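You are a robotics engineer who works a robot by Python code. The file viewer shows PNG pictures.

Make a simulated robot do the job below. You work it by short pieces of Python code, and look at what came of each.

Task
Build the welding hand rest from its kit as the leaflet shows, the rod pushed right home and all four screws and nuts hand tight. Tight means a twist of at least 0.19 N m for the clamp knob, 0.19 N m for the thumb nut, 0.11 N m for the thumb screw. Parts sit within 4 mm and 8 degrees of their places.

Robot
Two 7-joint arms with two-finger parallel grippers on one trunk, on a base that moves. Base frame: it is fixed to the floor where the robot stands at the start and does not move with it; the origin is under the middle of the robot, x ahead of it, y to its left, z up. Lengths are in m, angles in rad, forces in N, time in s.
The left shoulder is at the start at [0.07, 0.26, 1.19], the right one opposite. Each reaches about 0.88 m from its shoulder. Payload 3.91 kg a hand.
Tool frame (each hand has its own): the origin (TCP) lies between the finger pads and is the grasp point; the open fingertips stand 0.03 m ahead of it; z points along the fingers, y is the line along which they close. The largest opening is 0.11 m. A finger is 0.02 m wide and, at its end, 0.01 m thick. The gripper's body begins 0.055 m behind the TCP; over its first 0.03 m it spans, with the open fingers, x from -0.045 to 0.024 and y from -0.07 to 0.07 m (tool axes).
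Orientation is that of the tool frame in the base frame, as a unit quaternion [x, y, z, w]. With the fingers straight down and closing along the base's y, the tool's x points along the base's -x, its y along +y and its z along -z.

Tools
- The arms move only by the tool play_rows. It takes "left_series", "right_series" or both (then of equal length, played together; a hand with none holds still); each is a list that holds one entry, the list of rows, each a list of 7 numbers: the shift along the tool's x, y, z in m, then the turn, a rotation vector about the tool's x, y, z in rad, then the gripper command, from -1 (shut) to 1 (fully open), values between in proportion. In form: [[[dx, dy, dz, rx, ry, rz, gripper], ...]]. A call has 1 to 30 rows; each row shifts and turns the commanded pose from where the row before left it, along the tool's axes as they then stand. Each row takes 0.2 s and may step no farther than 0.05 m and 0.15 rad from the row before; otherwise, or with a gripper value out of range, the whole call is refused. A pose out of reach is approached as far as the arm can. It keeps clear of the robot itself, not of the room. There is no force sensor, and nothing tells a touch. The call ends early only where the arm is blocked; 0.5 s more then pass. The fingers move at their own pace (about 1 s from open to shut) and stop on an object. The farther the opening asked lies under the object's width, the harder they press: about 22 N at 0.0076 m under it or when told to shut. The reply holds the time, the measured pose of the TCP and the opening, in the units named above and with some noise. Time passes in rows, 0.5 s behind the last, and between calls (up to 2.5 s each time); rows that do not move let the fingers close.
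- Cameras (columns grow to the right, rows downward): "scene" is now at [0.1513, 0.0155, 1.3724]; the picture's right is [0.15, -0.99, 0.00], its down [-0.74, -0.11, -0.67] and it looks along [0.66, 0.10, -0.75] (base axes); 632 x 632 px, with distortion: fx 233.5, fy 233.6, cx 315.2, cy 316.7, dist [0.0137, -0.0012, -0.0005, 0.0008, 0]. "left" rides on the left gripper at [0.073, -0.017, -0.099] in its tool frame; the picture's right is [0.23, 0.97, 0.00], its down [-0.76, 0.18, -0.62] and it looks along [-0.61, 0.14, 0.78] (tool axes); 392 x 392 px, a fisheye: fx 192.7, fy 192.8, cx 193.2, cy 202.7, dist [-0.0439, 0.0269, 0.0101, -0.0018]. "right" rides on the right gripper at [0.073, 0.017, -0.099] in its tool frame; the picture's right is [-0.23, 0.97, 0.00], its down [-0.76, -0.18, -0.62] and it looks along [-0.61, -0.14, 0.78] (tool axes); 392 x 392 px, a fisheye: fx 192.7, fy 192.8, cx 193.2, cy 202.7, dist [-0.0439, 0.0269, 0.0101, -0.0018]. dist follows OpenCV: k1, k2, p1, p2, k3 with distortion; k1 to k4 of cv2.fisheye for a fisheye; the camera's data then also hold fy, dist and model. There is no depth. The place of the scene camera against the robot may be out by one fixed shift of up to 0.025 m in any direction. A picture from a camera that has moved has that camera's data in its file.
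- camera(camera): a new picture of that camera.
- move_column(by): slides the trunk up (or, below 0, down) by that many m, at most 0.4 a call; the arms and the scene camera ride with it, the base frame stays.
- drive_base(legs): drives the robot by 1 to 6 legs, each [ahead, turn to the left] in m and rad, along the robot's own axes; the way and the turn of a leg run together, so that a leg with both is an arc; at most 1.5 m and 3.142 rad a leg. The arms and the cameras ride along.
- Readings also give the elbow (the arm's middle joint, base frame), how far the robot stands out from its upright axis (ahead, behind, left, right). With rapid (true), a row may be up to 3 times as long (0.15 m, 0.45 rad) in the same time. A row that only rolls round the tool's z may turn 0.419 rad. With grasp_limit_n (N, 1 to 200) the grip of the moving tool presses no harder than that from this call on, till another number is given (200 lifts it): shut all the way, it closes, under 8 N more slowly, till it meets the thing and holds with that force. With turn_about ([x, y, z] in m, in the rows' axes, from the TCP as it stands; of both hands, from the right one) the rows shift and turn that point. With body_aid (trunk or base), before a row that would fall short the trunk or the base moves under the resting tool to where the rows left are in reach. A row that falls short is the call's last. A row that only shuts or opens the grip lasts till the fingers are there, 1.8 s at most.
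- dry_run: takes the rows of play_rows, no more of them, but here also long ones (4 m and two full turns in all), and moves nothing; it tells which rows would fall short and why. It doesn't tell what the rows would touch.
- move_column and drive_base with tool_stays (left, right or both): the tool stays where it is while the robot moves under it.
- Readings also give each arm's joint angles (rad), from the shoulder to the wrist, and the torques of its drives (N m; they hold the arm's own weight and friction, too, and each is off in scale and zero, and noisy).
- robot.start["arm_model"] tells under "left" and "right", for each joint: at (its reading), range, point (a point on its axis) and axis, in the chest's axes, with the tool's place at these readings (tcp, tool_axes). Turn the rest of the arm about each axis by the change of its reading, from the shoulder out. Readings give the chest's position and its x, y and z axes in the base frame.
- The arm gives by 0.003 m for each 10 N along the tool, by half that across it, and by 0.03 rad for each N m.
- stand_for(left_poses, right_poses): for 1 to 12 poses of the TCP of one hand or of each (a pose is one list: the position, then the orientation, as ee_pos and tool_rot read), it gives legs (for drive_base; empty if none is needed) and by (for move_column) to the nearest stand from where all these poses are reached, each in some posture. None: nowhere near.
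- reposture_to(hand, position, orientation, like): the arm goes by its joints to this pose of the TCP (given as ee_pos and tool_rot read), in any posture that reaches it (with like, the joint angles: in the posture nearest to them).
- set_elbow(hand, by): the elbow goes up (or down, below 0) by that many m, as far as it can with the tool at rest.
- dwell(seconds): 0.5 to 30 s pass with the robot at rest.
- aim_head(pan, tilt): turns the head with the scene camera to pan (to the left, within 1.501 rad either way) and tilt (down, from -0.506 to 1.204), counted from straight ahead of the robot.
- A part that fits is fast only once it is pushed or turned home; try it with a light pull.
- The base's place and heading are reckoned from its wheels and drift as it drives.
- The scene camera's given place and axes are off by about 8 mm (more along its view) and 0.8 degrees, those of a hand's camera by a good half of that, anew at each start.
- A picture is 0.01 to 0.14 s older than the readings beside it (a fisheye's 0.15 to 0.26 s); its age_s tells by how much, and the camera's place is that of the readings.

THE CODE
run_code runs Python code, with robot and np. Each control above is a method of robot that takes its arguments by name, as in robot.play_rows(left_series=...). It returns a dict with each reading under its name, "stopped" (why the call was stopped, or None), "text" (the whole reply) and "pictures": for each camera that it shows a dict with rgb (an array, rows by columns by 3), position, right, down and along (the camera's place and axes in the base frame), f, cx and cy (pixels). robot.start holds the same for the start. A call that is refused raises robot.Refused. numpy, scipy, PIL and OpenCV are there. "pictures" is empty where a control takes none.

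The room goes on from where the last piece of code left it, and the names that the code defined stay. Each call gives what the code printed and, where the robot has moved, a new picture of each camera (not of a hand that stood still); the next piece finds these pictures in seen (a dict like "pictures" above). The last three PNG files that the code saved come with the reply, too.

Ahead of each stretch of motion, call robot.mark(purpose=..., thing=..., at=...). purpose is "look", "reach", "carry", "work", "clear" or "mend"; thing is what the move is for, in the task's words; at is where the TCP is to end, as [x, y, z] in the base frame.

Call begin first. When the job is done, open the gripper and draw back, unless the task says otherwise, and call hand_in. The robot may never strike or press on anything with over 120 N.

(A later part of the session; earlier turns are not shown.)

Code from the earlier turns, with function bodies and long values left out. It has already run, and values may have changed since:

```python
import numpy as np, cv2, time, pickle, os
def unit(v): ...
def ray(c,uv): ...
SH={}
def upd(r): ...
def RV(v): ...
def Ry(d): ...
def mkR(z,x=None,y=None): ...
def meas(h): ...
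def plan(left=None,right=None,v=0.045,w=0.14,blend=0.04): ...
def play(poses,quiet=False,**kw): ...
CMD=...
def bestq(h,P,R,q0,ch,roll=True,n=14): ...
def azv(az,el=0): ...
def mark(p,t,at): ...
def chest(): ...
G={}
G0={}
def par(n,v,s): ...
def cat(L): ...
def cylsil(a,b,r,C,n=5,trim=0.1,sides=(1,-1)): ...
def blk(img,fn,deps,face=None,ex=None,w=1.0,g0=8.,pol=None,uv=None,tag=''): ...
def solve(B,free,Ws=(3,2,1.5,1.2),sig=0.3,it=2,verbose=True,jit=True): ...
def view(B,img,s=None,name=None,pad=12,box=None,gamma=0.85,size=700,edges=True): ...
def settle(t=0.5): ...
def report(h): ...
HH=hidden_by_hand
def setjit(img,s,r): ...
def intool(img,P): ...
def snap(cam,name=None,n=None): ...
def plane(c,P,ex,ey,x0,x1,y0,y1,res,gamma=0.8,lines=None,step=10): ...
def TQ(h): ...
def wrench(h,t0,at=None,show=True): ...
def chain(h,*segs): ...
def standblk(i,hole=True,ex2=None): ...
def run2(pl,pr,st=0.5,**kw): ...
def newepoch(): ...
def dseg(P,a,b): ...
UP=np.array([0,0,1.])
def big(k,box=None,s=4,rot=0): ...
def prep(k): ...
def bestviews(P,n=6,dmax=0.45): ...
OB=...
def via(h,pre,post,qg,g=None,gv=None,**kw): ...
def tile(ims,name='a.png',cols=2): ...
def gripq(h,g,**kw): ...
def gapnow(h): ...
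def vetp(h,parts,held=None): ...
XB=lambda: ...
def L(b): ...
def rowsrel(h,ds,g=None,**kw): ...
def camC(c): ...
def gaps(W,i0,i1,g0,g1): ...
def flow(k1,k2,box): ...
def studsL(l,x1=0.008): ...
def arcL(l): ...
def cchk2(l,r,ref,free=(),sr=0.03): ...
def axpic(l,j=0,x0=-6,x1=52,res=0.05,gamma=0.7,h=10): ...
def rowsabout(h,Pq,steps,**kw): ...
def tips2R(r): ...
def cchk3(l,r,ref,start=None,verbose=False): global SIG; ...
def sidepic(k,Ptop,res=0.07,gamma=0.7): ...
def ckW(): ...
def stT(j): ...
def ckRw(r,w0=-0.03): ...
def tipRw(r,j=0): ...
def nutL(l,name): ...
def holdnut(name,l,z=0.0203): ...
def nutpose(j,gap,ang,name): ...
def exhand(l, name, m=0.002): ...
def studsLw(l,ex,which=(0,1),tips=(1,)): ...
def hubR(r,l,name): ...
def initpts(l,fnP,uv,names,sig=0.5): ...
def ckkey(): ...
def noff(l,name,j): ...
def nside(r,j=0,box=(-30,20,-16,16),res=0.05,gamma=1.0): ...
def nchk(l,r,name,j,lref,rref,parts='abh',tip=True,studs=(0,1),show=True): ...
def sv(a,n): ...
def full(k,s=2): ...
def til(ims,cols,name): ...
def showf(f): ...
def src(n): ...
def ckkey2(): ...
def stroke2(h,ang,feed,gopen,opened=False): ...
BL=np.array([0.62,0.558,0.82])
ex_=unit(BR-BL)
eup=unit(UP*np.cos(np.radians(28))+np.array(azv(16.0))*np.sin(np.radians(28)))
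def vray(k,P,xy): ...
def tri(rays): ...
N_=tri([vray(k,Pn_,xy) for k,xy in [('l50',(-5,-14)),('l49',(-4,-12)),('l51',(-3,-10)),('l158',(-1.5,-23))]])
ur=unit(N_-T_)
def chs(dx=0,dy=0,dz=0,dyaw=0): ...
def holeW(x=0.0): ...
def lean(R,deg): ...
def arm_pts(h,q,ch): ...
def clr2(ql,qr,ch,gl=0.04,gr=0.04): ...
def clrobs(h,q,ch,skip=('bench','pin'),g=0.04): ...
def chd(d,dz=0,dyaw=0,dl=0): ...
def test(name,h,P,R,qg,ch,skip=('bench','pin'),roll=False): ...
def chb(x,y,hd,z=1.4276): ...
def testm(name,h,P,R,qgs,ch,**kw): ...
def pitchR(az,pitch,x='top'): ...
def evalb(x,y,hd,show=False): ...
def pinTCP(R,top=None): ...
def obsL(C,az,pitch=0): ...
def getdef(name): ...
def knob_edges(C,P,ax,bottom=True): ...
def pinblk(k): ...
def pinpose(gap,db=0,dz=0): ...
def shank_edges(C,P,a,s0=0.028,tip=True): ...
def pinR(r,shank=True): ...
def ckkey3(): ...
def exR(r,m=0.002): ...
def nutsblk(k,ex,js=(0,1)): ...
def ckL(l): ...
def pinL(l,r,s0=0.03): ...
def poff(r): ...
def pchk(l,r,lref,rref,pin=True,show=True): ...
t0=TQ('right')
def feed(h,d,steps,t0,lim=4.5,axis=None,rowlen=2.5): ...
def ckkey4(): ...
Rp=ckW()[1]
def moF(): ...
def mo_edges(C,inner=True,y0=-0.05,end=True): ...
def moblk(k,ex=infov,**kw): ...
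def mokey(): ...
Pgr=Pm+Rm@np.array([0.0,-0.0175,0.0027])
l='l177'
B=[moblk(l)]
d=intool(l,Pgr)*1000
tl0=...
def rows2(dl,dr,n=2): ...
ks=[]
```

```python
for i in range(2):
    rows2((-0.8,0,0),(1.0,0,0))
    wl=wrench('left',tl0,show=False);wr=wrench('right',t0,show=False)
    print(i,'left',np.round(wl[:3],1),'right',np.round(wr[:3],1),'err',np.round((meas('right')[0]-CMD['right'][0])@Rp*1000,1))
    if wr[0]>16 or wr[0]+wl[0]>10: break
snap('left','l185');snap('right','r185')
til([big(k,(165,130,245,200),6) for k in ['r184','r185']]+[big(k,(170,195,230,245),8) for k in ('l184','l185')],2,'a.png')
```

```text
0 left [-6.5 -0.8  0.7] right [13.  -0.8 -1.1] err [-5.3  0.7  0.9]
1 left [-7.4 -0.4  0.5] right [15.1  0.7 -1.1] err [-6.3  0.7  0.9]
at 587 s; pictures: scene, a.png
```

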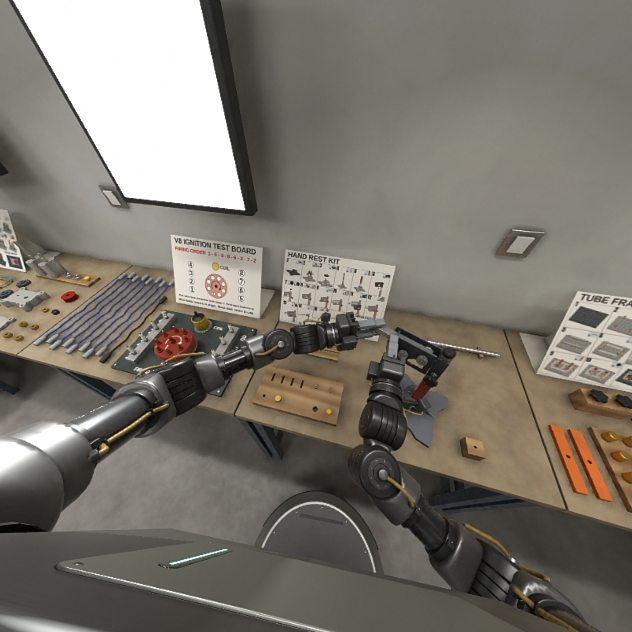

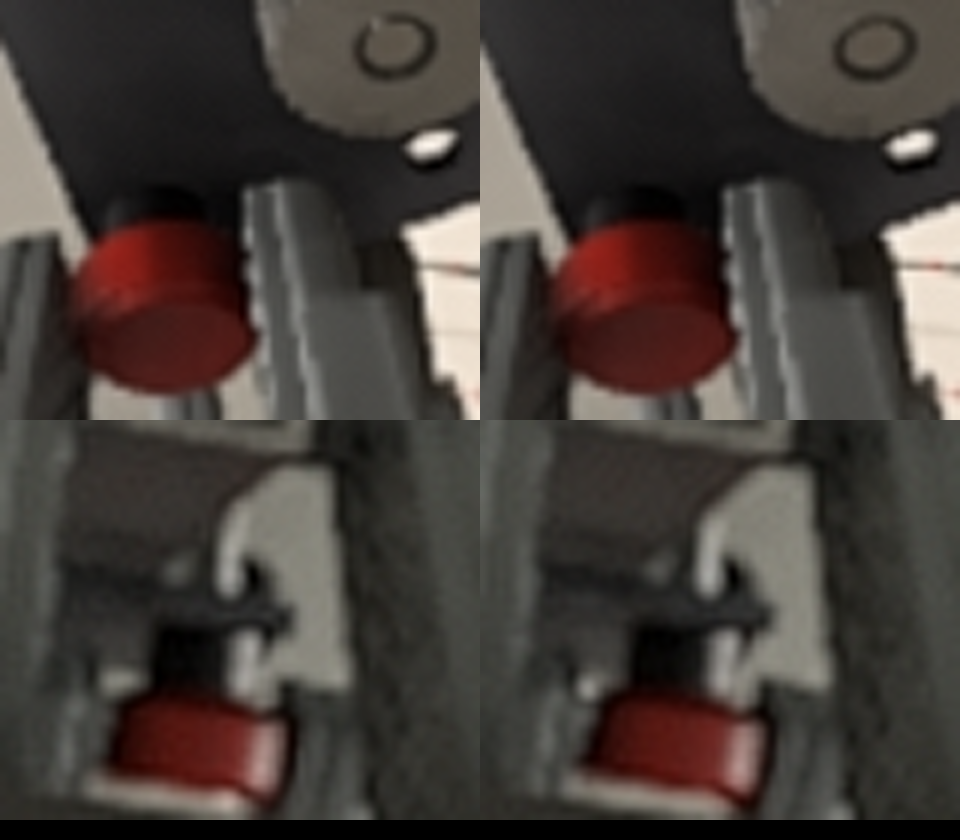

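```python
ch1=chest(); hd1=np.degrees(np.arctan2(ch1[1][1,0],ch1[1][0,0])); print(hd1)
OB['lpin']=lambda X: dseg(X,holeW(-0.021),holeW(0.0))-0.012
def rodtool(Pgrip,dirn,lam,roll=0):
    # dirn: toward the nose; lam: fingers lean toward the nose; roll about dirn
    R=RV(dirn*np.radians(roll))@mkR(-UP-dirn*(-UP@dirn),x=dirn)@Ry(lam); return Pgrip-R[:,2]*0.021,R
P,R=rodtool(N_-ur*0.115,ur,10); print(R[:,2],ur)
Pm,Rm=moF(); bm=Rm[:,1]
for d in (0.13,0.145):
  for dz in (0,-0.05,-0.10):
    ch=(ch1[0]+ch1[1][:,0]*d+UP*dz,ch1[1]); print(d,dz,'depth',ch[0]@azv(17.25))
    for roll in (0,-10,10):
        P,R=rodtool(N_-ur*0.115,ur,10,roll); testm('pick r%d %s'%(roll,np.round(R[:,2],1)),'right',P,R,[[1.35,0.5,-2.07,0.8,-0.96,0.25,-2.6]],ch)
    if dz==0:
      for roll in (0,15,-15):
        for s in (0.01,-0.055):
            P,R=rodtool(Pm+bm*(0.115+s),-bm,10,roll); testm('ins r%d %s'%(roll,np.round(R[:,2],1)),'right',P,R,[[1.65,-0.14,-2.0,1.3,-1.18,0.18,2.0]],ch)
      for az in (-10,-20):
        Rg=mkR(azv(az),x=azv(az+90)); testm('steady %d'%az,'left',Pgr-Rg[:,2]*0.018,Rg,[[0.3,0.1,-1.4,1.7,0.9,-0.2,-1.4]],ch)
```

```text
23.160221298495834
[-0.0502  0.1707 -0.984 ] [-0.2821  0.9594  0.0044]
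0.13 0 depth 0.12944295973191952
  pick r0 [-0.1  0.2 -1. ] [ 1.06  0.29 -2.57  0.19 -0.33  0.9  -2.23] m 0.00 e 0.000 elbow [ 0.61 -0.12  1.22] in chest [ 0.38 -0.35 -0.2 ] obs 0.058
  pick r-10 [ 0.1  0.2 -1. ] [ 1.1   0.52 -1.93  0.64 -0.64  0.28 -2.72] m 0.61 e 0.000 elbow [ 0.63 -0.19  1.26] in chest [ 0.37 -0.42 -0.17] obs 0.129
  pick r10 [-0.2  0.1 -1. ] [ 1.05  0.24 -2.57  0.09 -0.47  1.1  -2.28] m -0.04 e 0.036 elbow [ 0.6  -0.11  1.21] in chest [ 0.38 -0.33 -0.21] obs 0.041
  ins r0 [-0.  -0.2 -1. ] [ 1.67 -0.3  -2.07  1.02 -1.34  0.4   1.84] m 0.10 e 0.000 elbow [0.56 0.11 1.44] in chest [ 0.42 -0.12  0.02] obs 0.137
  ins r0 [-0.  -0.2 -1. ] [ 1.76 -0.12 -2.11  1.45 -1.19  0.34  2.08] m 0.27 e 0.000 elbow [0.6  0.05 1.48] in chest [ 0.44 -0.19  0.05] obs 0.090
  ins r15 [ 0.2 -0.2 -1. ] [ 1.67 -0.36 -2.05  1.14 -1.42  0.15  2.03] m 0.05 e 0.000 elbow [0.54 0.12 1.44] in chest [ 0.41 -0.1   0.02] obs 0.136
  ins r15 [ 0.2 -0.2 -1. ] [ 1.78 -0.22 -2.14  1.55 -1.27  0.15  2.28] m 0.18 e 0.000 elbow [0.57 0.08 1.48] in chest [ 0.43 -0.15  0.06] obs 0.088
  ins r-15 [-0.3 -0.1 -1. ] [ 1.71 -0.32 -2.34  0.93 -1.07  0.87  1.81] m 0.08 e 0.000 elbow [0.55 0.11 1.45] in chest [ 0.42 -0.12  0.03] obs 0.136
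  ins r-15 [-0.3 -0.1 -1. ] [ 1.73 -0.08 -2.15  1.3  -1.13  0.61  1.88] m 0.32 e 0.000 elbow [0.61 0.04 1.46] in chest [ 0.44 -0.2   0.04] obs 0.089
  steady -10     [ 0.35  0.16 -1.49  1.82  0.91 -0.35 -1.44] m 0.56 e 0.000 elbow [0.19 0.4  1.07] in chest [ 0.2   0.29 -0.35] obs 0.043
  steady -20     [ 0.49  0.27 -1.59  1.84  0.77 -0.35 -1.23] m 0.67 e 0.000 elbow [0.21 0.45 1.09] in chest [ 0.24  0.33 -0.33] obs 0.054
0.13 -0.05 depth 0.12944295973191952
  pick r0 [-0.1  0.2 -1. ] [ 1.22  0.42 -2.11  0.48 -0.84  0.56 -2.7 ] m 0.45 e 0.000 elbow [ 0.64 -0.15  1.23] in chest [ 0.4  -0.39 -0.14] obs 0.097
  pick r-10 [ 0.1  0.2 -1. ] [ 1.19  0.64 -1.85  0.89 -0.74  0.15 -2.7 ] m 0.71 e 0.000 elbow [ 0.64 -0.23  1.24] in chest [ 0.36 -0.46 -0.13] obs 0.150
  pick r10 [-0.2  0.1 -1. ] [ 1.1   0.22 -2.57  0.04 -0.67  1.16 -2.45] m -0.02 e 0.018 elbow [ 0.61 -0.1   1.18] in chest [ 0.39 -0.33 -0.19] obs 0.015
0.13 -0.1 depth 0.12944295973191952
  pick r0 [-0.1  0.2 -1. ] [ 1.34  0.55 -2.03  0.76 -0.92  0.42 -2.66] m 0.53 e 0.000 elbow [ 0.65 -0.19  1.23] in chest [ 0.39 -0.43 -0.09] obs 0.117
  pick r-10 [ 0.1  0.2 -1. ] [ 1.31  0.72 -1.9   1.07 -0.79  0.12 -2.61] m 0.66 e 0.000 elbow [ 0.64 -0.25  1.23] in chest [ 0.36 -0.49 -0.09] obs 0.158
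  pick r10 [-0.2  0.1 -1. ] [ 1.29  0.3  -2.57  0.34 -0.75  1.05 -2.47] m 0.00 e 0.000 elbow [ 0.64 -0.11  1.2 ] in chest [ 0.41 -0.36 -0.13] obs 0.053
0.145 0 depth 0.14436308680749693
  pick r0 [-0.1  0.2 -1. ] [ 1.11  0.35 -2.27  0.35 -0.63  0.69 -2.56] m 0.29 e 0.000 elbow [ 0.63 -0.13  1.24] in chest [ 0.39 -0.37 -0.18] obs 0.087
  pick r-10 [ 0.1  0.2 -1. ] [ 1.08  0.59 -1.83  0.76 -0.67  0.18 -2.75] m 0.73 e 0.000 elbow [ 0.64 -0.21  1.26] in chest [ 0.36 -0.45 -0.16] obs 0.144
  pick r10 [-0.2  0.1 -1. ] [ 1.04  0.24 -2.57  0.09 -0.49  1.09 -2.31] m -0.03 e 0.025 elbow [ 0.61 -0.1   1.21] in chest [ 0.38 -0.34 -0.21] obs 0.042
  ins r0 [-0.  -0.2 -1. ] [ 1.68 -0.28 -2.06  1.13 -1.32  0.38  1.92] m 0.12 e 0.000 elbow [0.58 0.11 1.45] in chest [ 0.43 -0.13  0.03] obs 0.137
  ins r0 [-0.  -0.2 -1. ] [ 1.77 -0.12 -2.12  1.52 -1.16  0.33  2.14] m 0.29 e 0.000 elbow [0.61 0.06 1.48] in chest [ 0.44 -0.19  0.06] obs 0.090
  ins r15 [ 0.2 -0.2 -1. ] [ 1.69 -0.35 -2.05  1.23 -1.41  0.15  2.11] m 0.05 e 0.000 elbow [0.56 0.12 1.45] in chest [ 0.42 -0.11  0.03] obs 0.136
  ins r15 [ 0.2 -0.2 -1. ] [ 1.79 -0.22 -2.13  1.61 -1.28  0.13  2.34] m 0.18 e 0.000 elbow [0.59 0.09 1.48] in chest [ 0.43 -0.15  0.06] obs 0.088
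  ins r-15 [-0.3 -0.1 -1. ] [ 1.63 -0.27 -2.09  0.9  -1.33  0.66  1.67] m 0.13 e 0.000 elbow [0.58 0.1  1.43] in chest [ 0.43 -0.13  0.01] obs 0.136
  ins r-15 [-0.3 -0.1 -1. ] [ 1.74 -0.06 -2.14  1.38 -1.09  0.58  1.95] m 0.34 e 0.000 elbow [0.62 0.04 1.47] in chest [ 0.44 -0.21  0.05] obs 0.089
  steady -10     [ 0.3   0.16 -1.48  1.84  0.91 -0.33 -1.49] m 0.56 e 0.000 elbow [0.19 0.4  1.06] in chest [ 0.18  0.29 -0.36] obs 0.043
  steady -20     [ 0.46  0.27 -1.6   1.87  0.8  -0.35 -1.27] m 0.64 e 0.000 elbow [0.22 0.45 1.09] in chest [ 0.24  0.33 -0.33] obs 0.054
0.145 -0.05 depth 0.14436308680749693
  pick r0 [-0.1  0.2 -1. ] [ 1.22  0.51 -1.98  0.65 -0.88  0.41 -2.72] m 0.58 e 0.000 elbow [ 0.66 -0.18  1.24] in chest [ 0.39 -0.42 -0.13] obs 0.121
  pick r-10 [ 0.1  0.2 -1. ] [ 1.18  0.69 -1.83  0.99 -0.74  0.1  -2.68] m 0.73 e 0.000 elbow [ 0.65 -0.24  1.25] in chest [ 0.35 -0.48 -0.13] obs 0.161
  pick r10 [-0.2  0.1 -1. ] [ 1.16  0.27 -2.57  0.21 -0.65  1.07 -2.43] m -0.00 e 0.004 elbow [ 0.63 -0.1   1.2 ] in chest [ 0.4  -0.35 -0.17] obs 0.047
0.145 -0.1 depth 0.14436308680749693
  pick r0 [-0.1  0.2 -1. ] [ 1.34  0.61 -2.    0.89 -0.92  0.35 -2.63] m 0.54 e 0.000 elbow [ 0.67 -0.21  1.23] in chest [ 0.38 -0.45 -0.09] obs 0.131
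  pick r-10 [ 0.1  0.2 -1. ] [ 1.31  0.76 -1.9   1.16 -0.79  0.08 -2.59] m 0.67 e 0.000 elbow [ 0.65 -0.26  1.23] in chest [ 0.35 -0.5  -0.09] obs 0.161
  pick r10 [-0.2  0.1 -1. ] [ 1.3   0.34 -2.38  0.39 -0.96  0.89 -2.67] m 0.19 e 0.000 elbow [ 0.66 -0.12  1.2 ] in chest [ 0.41 -0.37 -0.12] obs 0.060
at 587 s; pictures: none, as the robot has not moved
```

```python
Pq=BL+ex_*0.36+eup*0.05
print([(round(float(d),3),k) for d,k,uv in bestviews(Pq,14,0.6)])
ims=[]
for k in ['l95','l96','l78','r171','r185','l86']:
    prep(k); ims.append(plane(SH[k],BL,ex_,eup,300,425,20,80,0.14,gamma=1.0,step=10))
til(ims,2,'a.png')
```

```text
[(0.175, 'l93'), (0.186, 'l96'), (0.399, 'l166'), (0.4, 'l123'), (0.401, 'l155'), (0.406, 'l122'), (0.414, 'l121'), (0.422, 'l105'), (0.422, 'l104'), (0.422, 'l165'), (0.425, 'l161'), (0.425, 'l162'), (0.428, 'l103'), (0.433, 'l100')]
at 587 s; pictures: a.png
```

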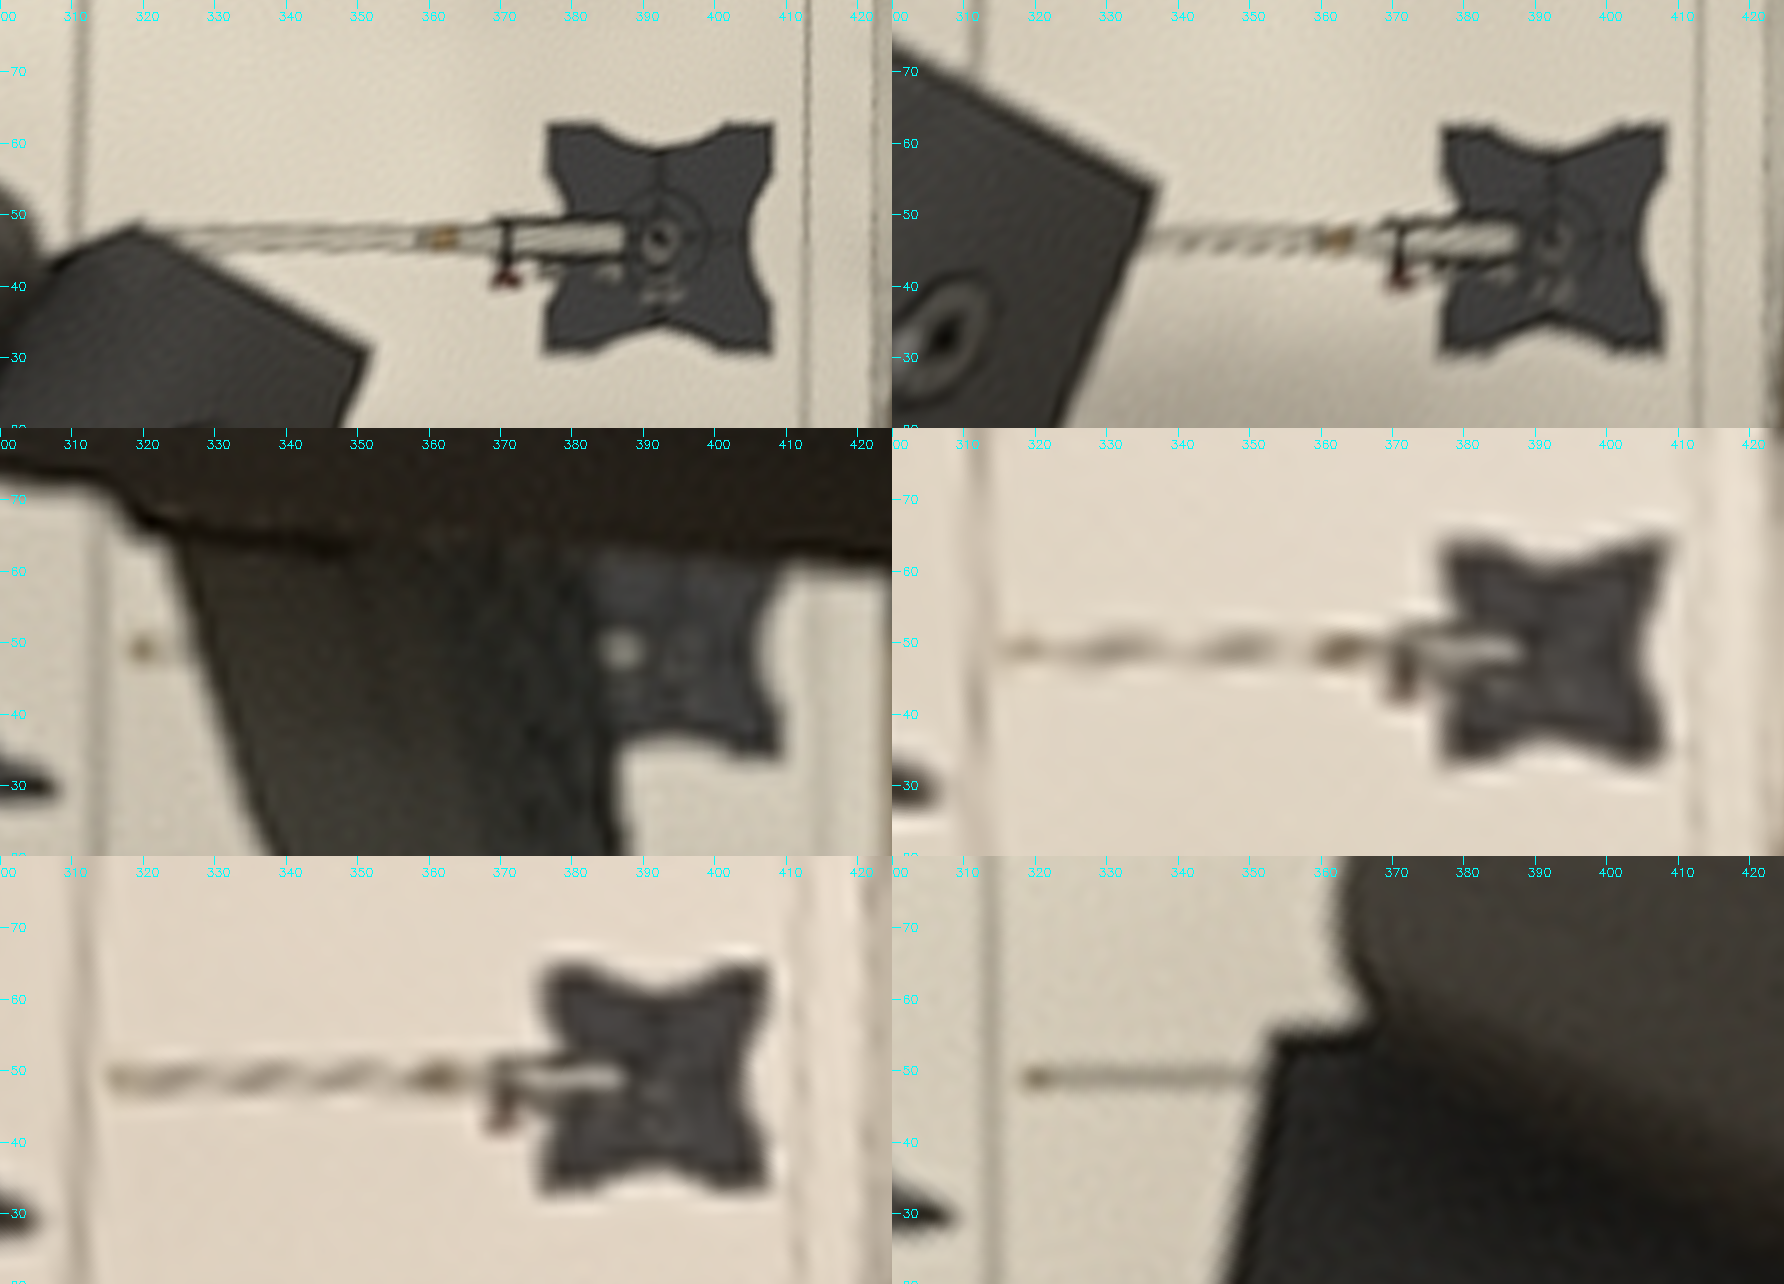

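```python
DRV=0.14; GR=0.108; LAM=6
def rodtool(Pgrip,dirn,lam,roll=0,zt=0.023):
    R=RV(dirn*np.radians(roll))@mkR(-UP-dirn*(-UP@dirn),x=dirn)@Ry(lam); return Pgrip-R[:,2]*zt,R
Prod,Rrod=rodtool(N_-ur*GR,ur,LAM,-8)
Ppre=Prod+UP*0.075-ch1[1][:,0]*DRV
q,m=bestq('right',Ppre,Rrod,np.array([1.1,0.6,-1.85,1.0,-0.7,0.15,-2.7]),chest(),roll=False); print(Ppre,q,m)
CMDs=dict(CMD)
Pc,Rc_,_=CMD['right']; CMD['right']=(Pc-Rp[:,0]*0.005,Rc_,0.036); Pc=CMD['right'][0]
pre=[(Pc-Rc_[:,2]*0.045,Rc_,0.036,0.02)]
W=via('right',pre,[(Ppre,Rrod,0.03)],q,g=0.036,need=0.06,nv=3,init=[(0.42,-0.06,1.10),(0.47,-0.22,1.06),(0.62,-0.22,0.99)])
W=gaps(W,2,12,0.036,0.03)
pR=sum([list(p) for p in chain('right',(W[:1],dict(v=0.03,w=0.135)),(W[1:],dict(v=0.045,w=0.14)))],[])
vetp('right',[pR])
CMD.update(CMDs)
```

```text
[ 0.7149 -0.1315  0.9338] [ 1.2845  0.6622 -1.9317  1.0427 -0.8171  0.0785 -2.5775] 0.6339297744652936
   [-0.    0.09 -1.01  1.99  1.22 -0.18 -1.88] m 0.25 clr 0.018 [0.476 0.074 1.101] [ 0.97  0.23 -0.01]
   [ 0.01  0.45 -1.32  2.13  1.27 -0.14 -1.93] m 0.20 clr 0.059 [0.427 0.023 1.079] [0.88 0.47 0.01]
   [ 0.06  0.8  -1.52  2.2   1.19 -0.09 -1.94] m 0.27 clr 0.062 [ 0.408 -0.046  1.057] [ 0.75  0.66 -0.06]
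   [ 0.17  1.11 -1.54  2.14  0.91 -0.   -1.89] m 0.38 clr 0.060 [ 0.434 -0.1    1.042] [ 0.57  0.81 -0.16]
   [ 0.41  1.29 -1.54  2.    0.46  0.1  -1.88] m 0.51 clr 0.059 [ 0.485 -0.137  1.022] [ 0.36  0.86 -0.35]
   [ 0.81  1.28 -1.63  1.84 -0.05  0.19 -1.96] m 0.68 clr 0.061 [ 0.541 -0.145  1.006] [ 0.15  0.8  -0.57]
   [ 1.16  1.13 -1.77  1.63 -0.47  0.23 -2.13] m 0.79 clr 0.062 [ 0.604 -0.142  0.999] [ 0.02  0.63 -0.78]
   [ 1.29  0.91 -1.87  1.36 -0.7   0.18 -2.35] m 0.66 clr 0.077 [ 0.667 -0.142  0.974] [ 0.03  0.39 -0.92]
   [ 1.28  0.66 -1.93  1.04 -0.82  0.08 -2.58] m 0.42 clr 0.039 [ 0.715 -0.131  0.934] [ 0.1   0.14 -0.98]
27 rows dry ok | end [ 1.14  0.68 -1.56  0.98 -1.   -0.08 -2.77] min margin 0.23 clr [0.01 0.02 0.02 0.03 0.06 0.06 0.06 0.06 0.06 0.06 0.06 0.06 0.06 0.06 0.06 0.06 0.06 0.06 0.06 0.06 0.07 0.07 0.07 0.07 0.06 0.04 0.04]
at 587 s; pictures: scene
```

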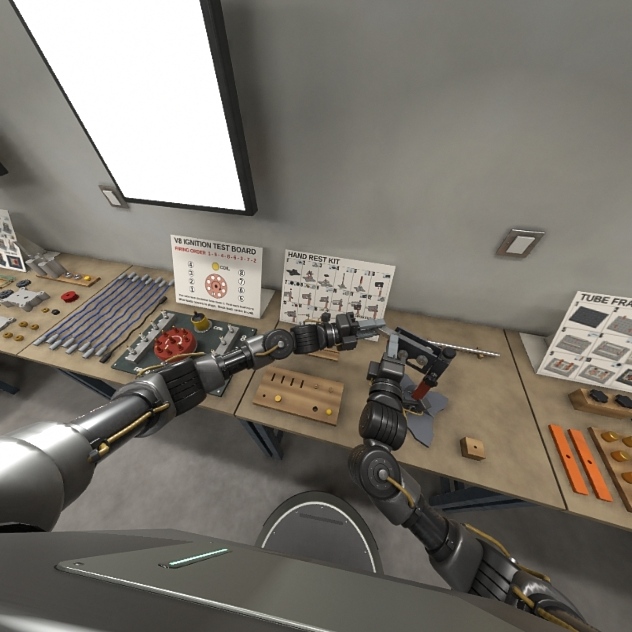

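```python
mark('clear','lock pin',CMD['right'][0]-Rp[:,0]*0.05)
rows2((0.8,0,0),(-5.0,0,0),n=2)
wl=wrench('left',tl0,show=False);wr=wrench('right',t0,show=False); print(np.round(wl[:3],1),np.round(wr[:3],1))
Pl,Rl,_=CMD['left'];Pr,Rr,_=CMD['right']
play({'left':[(Pl,Rl,0.05)]*2,'right':[(Pr,Rr,0.036)]*2},quiet=True)
print(gapnow('left'),gapnow('right'))
Rg=mkR(azv(-15),x=azv(75))
Pgc=Pl+Rl[:,2]*0.0155-Rp[:,0]*0.004
pLr=plan(left=[(Pgc-Rg[:,2]*0.018,Rg,0.06)],v=0.02,w=0.06)['left']
pL=[CMD['left']]*9+list(pLr); print(len(pL),len(pR))
if vetp('left',[pL]) and vetp('right',[pR]):
    mark('reach','rod',Ppre)
    run2(pL,pR)
    snap('left','l186');snap('right','r186');snap('scene','s186')
    til([full('l186'),full('r186')],2,'a.png')
```

```text
[-1.7 -1.2 -1.5] [ 5.2  0.6 -1.5]
[0.05] [0.0365]
21 27
21 rows dry ok | end [ 0.4   0.12 -1.05  1.57  0.31 -0.23 -1.22] min margin 0.52 clr [0.02 0.02 0.02 0.02 0.02 0.02 0.02 0.02 0.02 0.02 0.02 0.02 0.02 0.02 0.02 0.02 0.02 0.01 0.01 0.   0.  ]
27 rows dry ok | end [ 1.14  0.68 -1.56  0.98 -1.   -0.08 -2.77] min margin 0.23 clr [0.01 0.02 0.02 0.03 0.06 0.06 0.06 0.06 0.06 0.06 0.06 0.06 0.06 0.06 0.06 0.06 0.06 0.06 0.06 0.06 0.07 0.07 0.07 0.07 0.06 0.04 0.04]
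left P [0.5532 0.1456 1.0899] err mm [-0.8  0.4  0.5] (read [-0.4 -0.  -0.8] ) rot err deg [0.03 0.11 0.  ] gap 0.0599 
   q [ 0.4   0.12 -1.04  1.57  0.31 -0.24 -1.22] tq [16.57 -2.83  6.01  8.81  0.52  0.76 -0.04]
right P [ 0.7119 -0.1301  0.9345] err mm [-2.9  1.4  0.6] (read [-3.3  1.8  1.4] ) rot err deg [0.11 0.07 0.03] gap 0.0308 
   q [ 1.13  0.69 -1.53  1.   -1.01 -0.1  -2.77] tq [23.52  4.17  6.29  0.68  0.42  0.21  0.06]
at 596 s; pictures: scene, right, left, a.png
```

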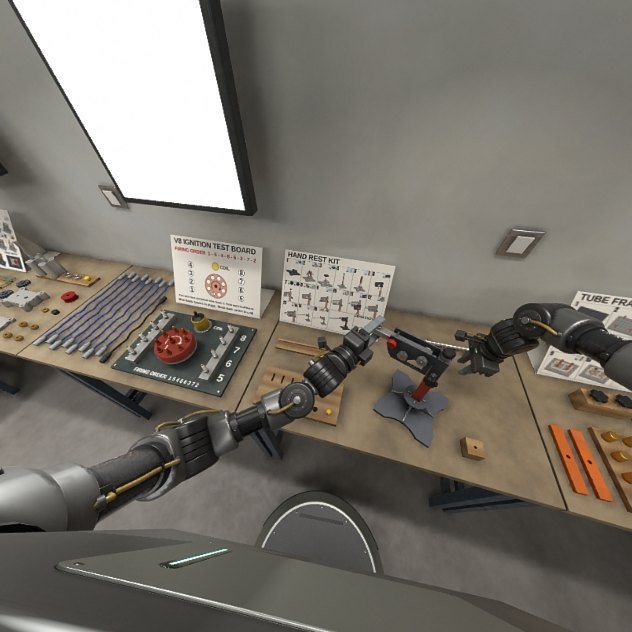

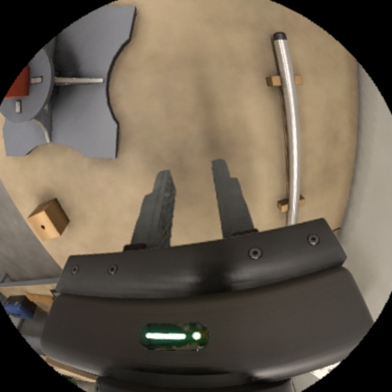

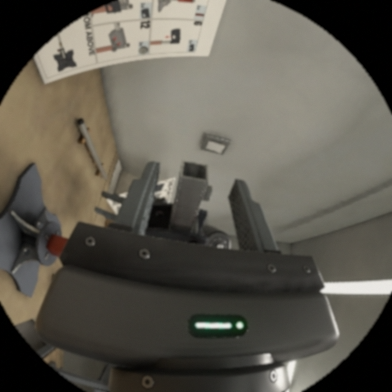

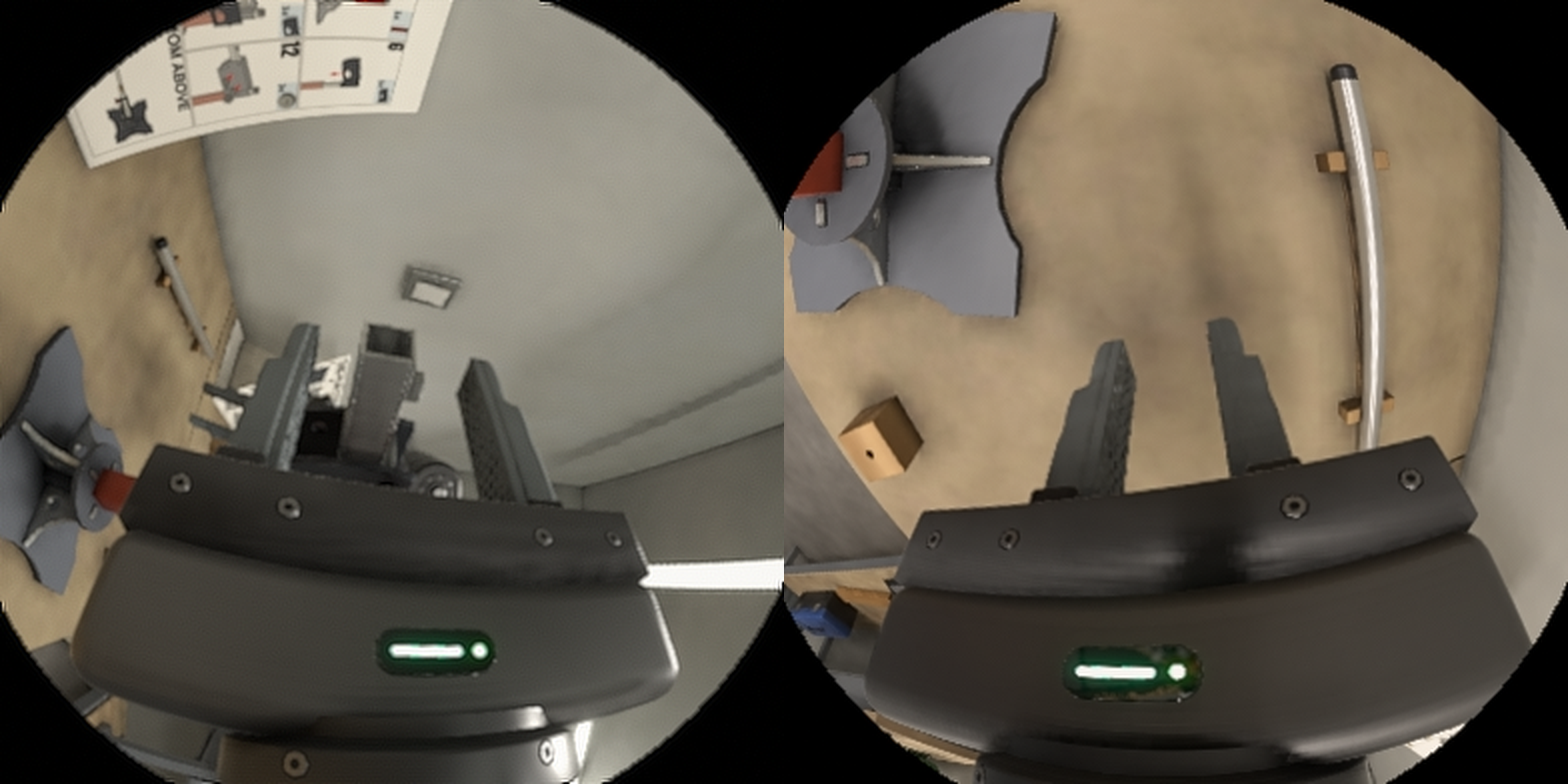

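```python
c=prep('s186')
def onz(c,uv,z):
    v=ray(c,uv); C=np.array(c['position']); return C+v*(z-C[2])/v[2]
e1=azv(17.25);e2=azv(107.25)
for n,uv,z in [('left foot',(281,456),0.0),('right foot',(431,506),0.0),('edge l',(238,414),0.82),('edge r',(560,509),0.82),('base front',(325,491),0.25)]:
    P=onz(c,uv,z); print(n,np.round(P,3),'depth %.3f side %.3f'%(P@e1,P@e2))
print('goal', (ch1[1][:,0]*DRV)@e1,(ch1[1][:,0]*DRV)@e2)
par('rod',np.r_[N_,0,0],np.array([0.003,0.003,0.002,0.02,0.006])); par('rodS',np.array([0.0078,0.300,0.0015]),np.array([0.0004,0.004,0.0005]))
ur0=ur.copy()
def rodF():
    u=unit(ur0+np.cross(UP,ur0)*G['rod'][3]+UP*G['rod'][4]); return G['rod'][:3].copy(),u
def rod_edges(C,N,u,s0=0.004,s1=0.29,n=24,nose=True,tail=False):
    r,Lh,ch=G['rodS']; E=[cylsil(N-u*s1,N-u*s0,r,C,n=n,trim=0.0)]
    for on,T,a,cc in ((nose,N,u,ch),(tail,N-u*Lh,-u,0.0)):
        if not on: continue
        e1=unit((T-C)-a*((T-C)@a)); e2=np.cross(a,e1); th=np.radians(np.linspace(-40,40,5)); sg=-1 if (T-C)@a>0 else 1
        E.append((T+sg*(r-cc)*(np.outer(np.cos(th),e1)+np.outer(np.sin(th),e2)),np.outer(-np.sin(th),e1)+np.outer(np.cos(th),e2)))
    return cat(E)
def rodblk(k,ex=HH,**kw): return blk(k,lambda c:rod_edges(camC(c),*rodF(),**kw),('rod','rodS'),ex=ex,tag='rod',g0=6.0)
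setjit('r186',0.002,0.002); Bs=L(standblk('r186',hole=False)); solve(Bs,[]); print(G['j_r186'])
tile([view([rodblk('r186')]+Bs,'r186',box=(0,0,330,240),size=1400),big('s186',(200,380,520,600),2)],cols=2)
```

```text
left foot [0.286 0.415 0.   ] depth 0.396 side 0.312
right foot [ 0.518 -0.396  0.   ] depth 0.377 side -0.531
edge l [0.235 0.429 0.82 ] depth 0.352 side 0.340
edge r [ 0.491 -0.428  0.82 ] depth 0.342 side -0.555
base front [0.258 0.103 0.25 ] depth 0.277 side 0.022
goal 0.13925451937205613 0.014415662817146
  r186 plate 35/56 0.23 | collar 13/28 0.14
[ 0.0021  0.0004  0.0009  0.0008 -0.0007  0.0006]
at 596 s; pictures: a.png
```

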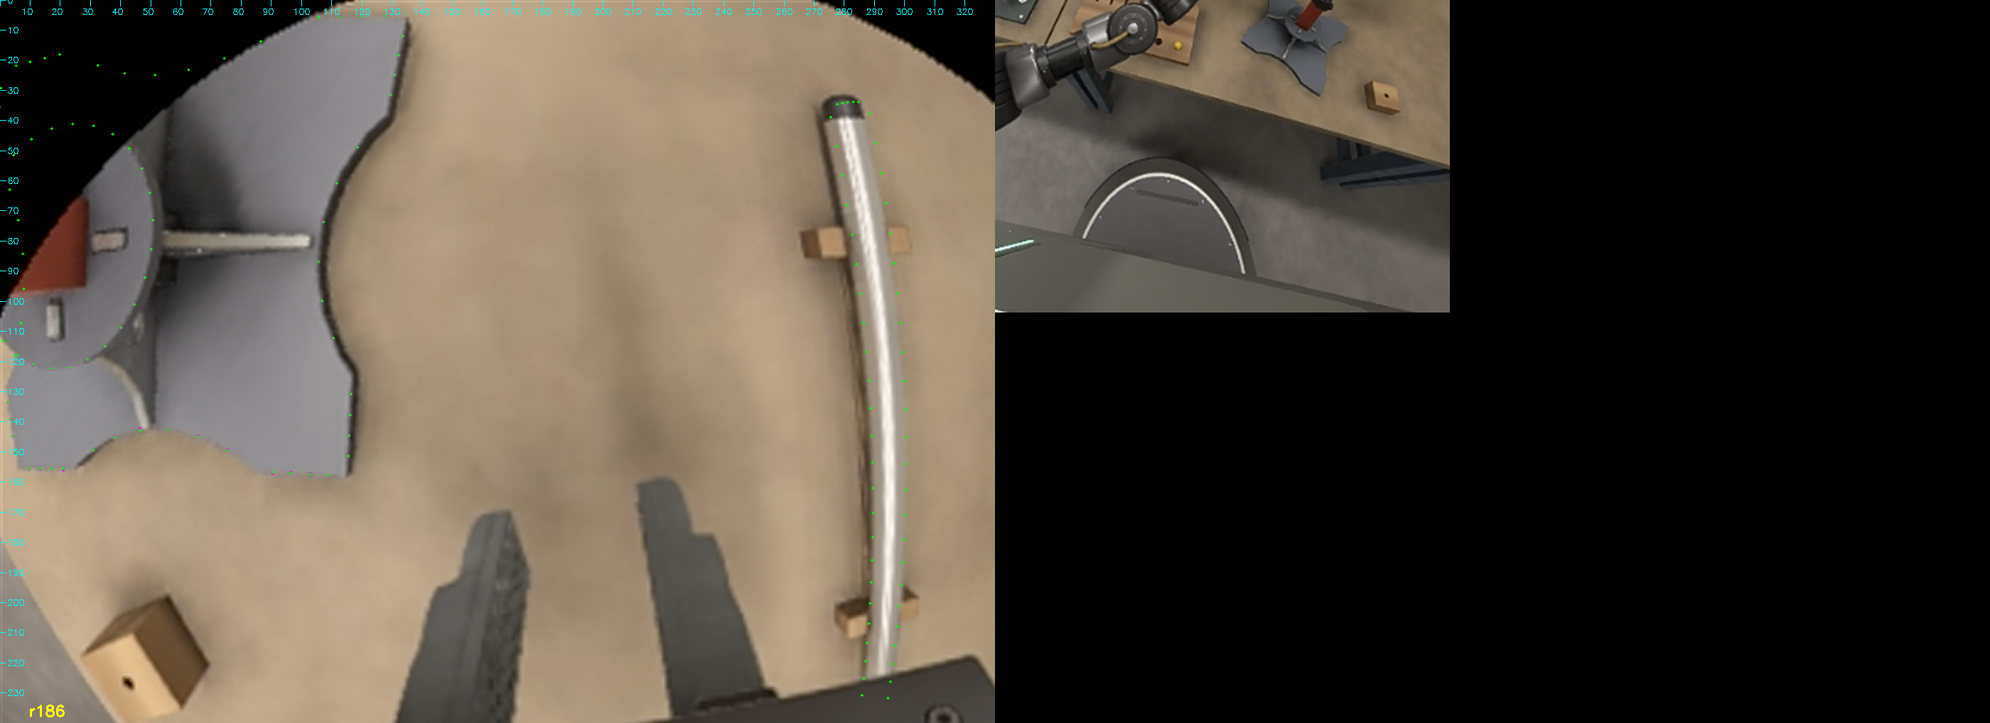

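```python
mark('reach','rod',Prod+UP*0.075)
r=robot.drive_base(legs=[[DRV,0.0]],tool_stays='left'); upd(r)
print(r['stopped']); print(r['text'][:1100])
settle(); newepoch()
snap('left','l187');snap('right','r187');snap('scene','s187')
report('left');report('right')
for k in ('l187','r187'): setjit(k,0.0015,0.002)
setjit('s187',0.001,0.001)
Bs=L(standblk('l187',hole=False)+standblk('s187',hole=False)+standblk('r187',hole=False))
solve(Bs,['E6'],Ws=(5,3,2,1.5)); print(G['E6']-G['E5'])
tile([view([rodblk('r187')]+Bs,'r187',box=(0,0,330,240),size=1000),view(Bs,'l187',box=(0,120,260,310),size=900)],cols=2)
```

```text
None
clock: 599.5
left_ee_pos: [0.5544, 0.1445, 1.0877]
left_tool_rot: [0.562, 0.431, 0.43, 0.56]
left_finger_gap: 0.0599
left_joint angles: [0.126, 0.164, -1.161, 1.899, 0.506, -0.288, -1.522]
left_joint torques: [8.7, -2.98, 3.3, 8.77, 0.02, 0.88, 0.0]
left_elbow: [0.1358, 0.3772, 1.0464]
right_ee_pos: [0.8409, -0.0759, 0.9341]
right_tool_rot: [0.594, 0.799, 0.089, -0.004]
right_finger_gap: 0.0308
right_joint angles: [1.133, 0.688, -1.531, 1.005, -1.014, -0.101, -2.772]
right_joint torques: [23.24, 4.8, 5.99, 0.39, 0.41, 0.19, -0.06]
right_elbow: [0.6426, -0.2418, 1.2884]
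trunk travel left (down, up): [-0.93, 0.01]
robot x, y, heading: [0.1286, 0.054, 0.405]
stands out: [0.653, 0.284, 0.364, 0.542]
chest position: [0.1305, 0.0568, 1.4201]
chest axes: [[0.9197, 0.3926, -0.0006], [-0.3926, 0.9197, 0.0001], [0.0006, 0.0001, 1.0]]
head pan, tilt: [0.15, 0.843]
left P [0.5548 0.1459 1.0888] err mm [-0.1  0.8 -0.1] (read [-0.7 -0.7 -0.9] ) rot err deg [ 0.04  0.02 -0.03] gap 0.0599 
   q [ 0.13  0.16 -1.16  1.9   0.51 -0.29 -1.52] tq [ 8.49 -2.75  3.34  9.34  0.04  0.82 -0.02]
right P [ 0.84   -0.0752  0.9343] err mm [-0.6  0.5 -0.4] (read [-0.2 -0.4 -0.4] ) rot err deg [-0.05 -0.08  0.  ] gap 0.0308 
   q [ 1.13  0.69 -1.53  1.   -1.01 -0.1  -2.77] tq [23.14  4.47  6.34  0.87  0.42  0.25 -0.03]
E6         [-2.97 -4.72  5.58  0.03  0.07  0.03] +- [0.95 1.38 1.85 0.3  0.3  0.29]
  l187 plate 11/56 0.13 | collar 0/28 0.00
  s187 plate 44/56 0.31 | collar 12/28 0.38
  r187 plate 20/56 0.13 | collar 0/28 0.00
[-0.0009 -0.0027  0.0028  0.      0.      0.    ]
at 600 s; pictures: scene, right, a.png
```

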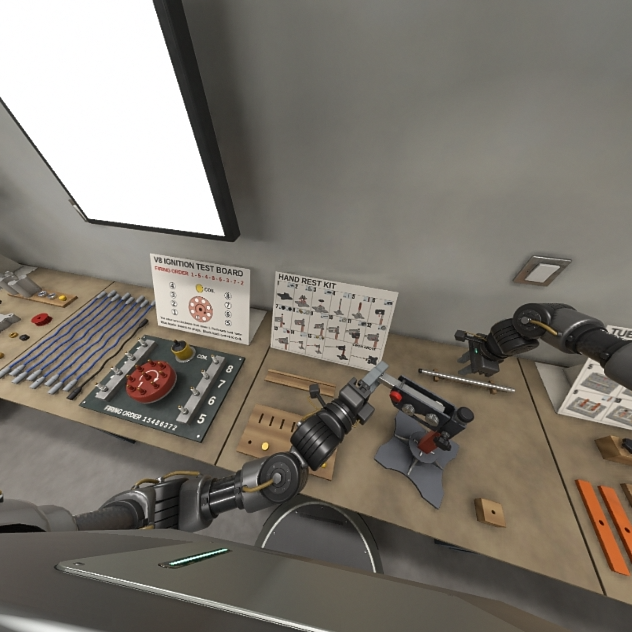

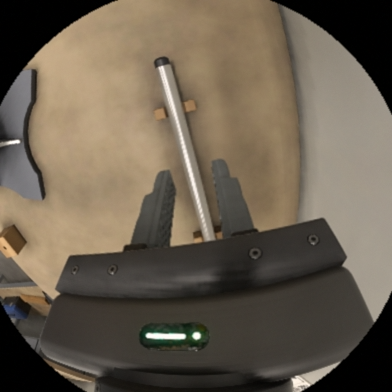

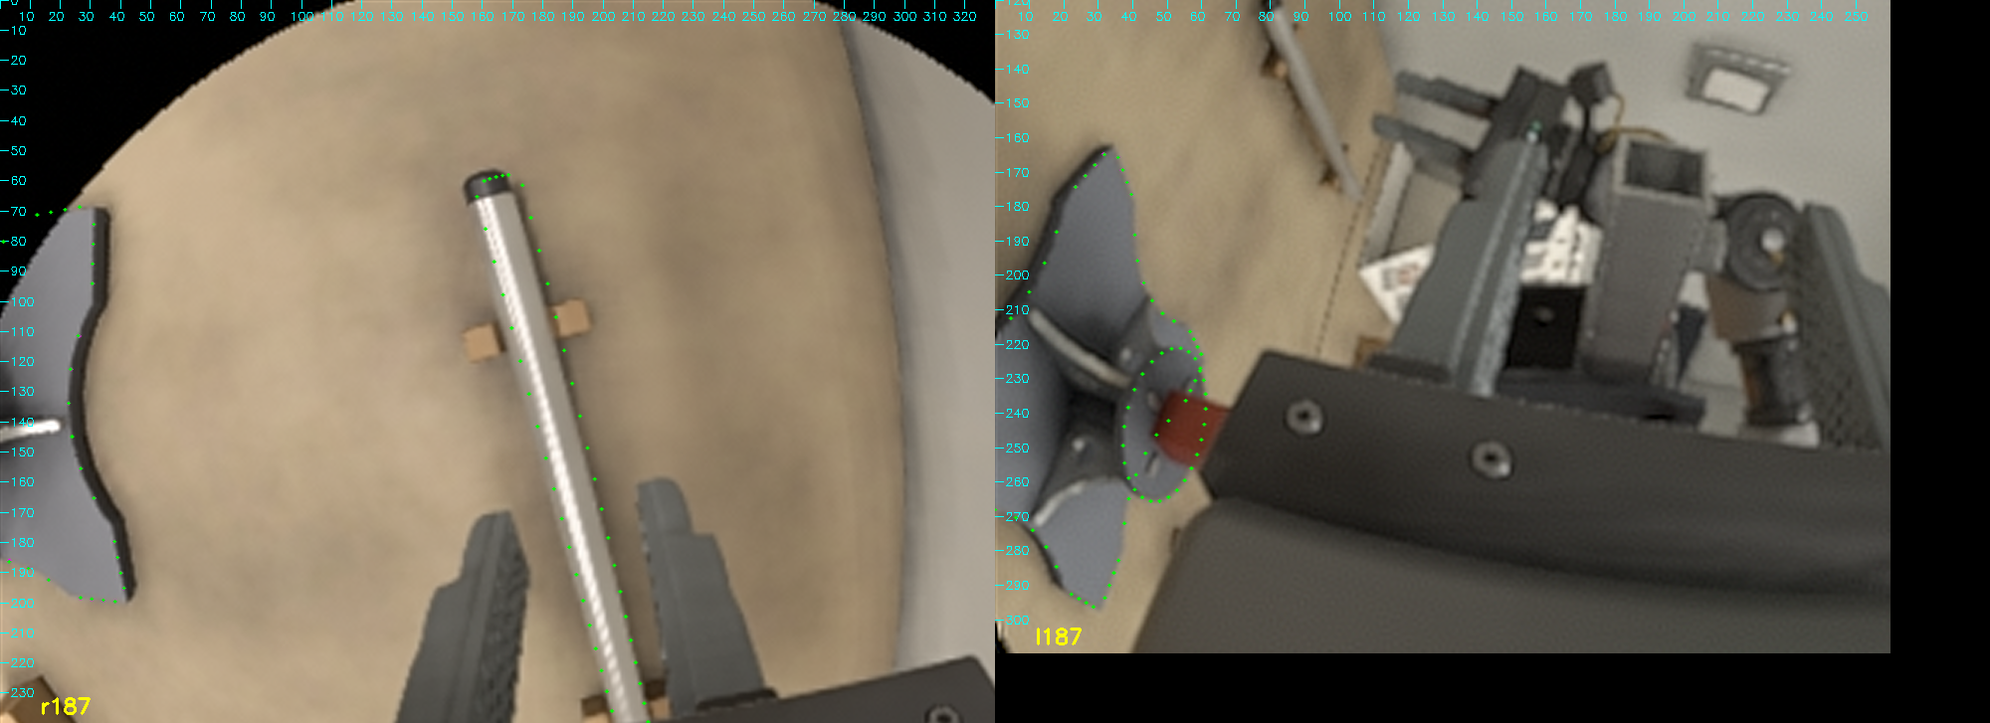

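```python
def rodkey():
    N,u=rodF(); return np.array([N-u*0.008,N-u*0.20])
G['rod'][:3]=tri([(camC(prep('r186')),ray(SH['r186'],(280.3,38.5))),(camC(prep('r187')),ray(SH['r187'],(163.2,66.0)))])+ur*0.008
G0['rod']=G['rod'].copy(); G['rod'][3]=0.008
B=[rodblk('r186',s0=0.003,s1=0.27),rodblk('r187',s0=0.003,s1=0.21)]
solve(B+L(standblk('r186',hole=False)+standblk('r187',hole=False)),['rod','rodS'],Ws=(3,2,1.5,1.2))
N,u=rodF(); print(N,u,N-u*GR,N-u*0.3)
tile([view(B,'r186',box=(240,20,330,140),size=800),view(B,'r187',box=(130,45,230,165),size=800),view([rodblk('r44',tail=True)],'r44',box=(60,0,392,120),size=1600)],cols=2)
```

```text
[0.814  0.0241 0.8378] res mm [0.9, 0.9]
rod        [810.68  31.65 837.54  16.61  -5.25] +- [0.55 0.61 1.04 1.58 3.  ]
rodS       [  7.8  300.     1.56] +- [0.06 4.   0.49]
  r186 rod 48/53 0.28 | plate 35/56 0.23 | collar 13/28 0.14
  r187 rod 53/53 0.26 | plate 20/56 0.14 | collar 0/28 0.00
[0.8107 0.0317 0.8375] [-0.298   0.9546 -0.0009] [ 0.8429 -0.0714  0.8376] [ 0.9001 -0.2547  0.8378]
at 600 s; pictures: a.png
```

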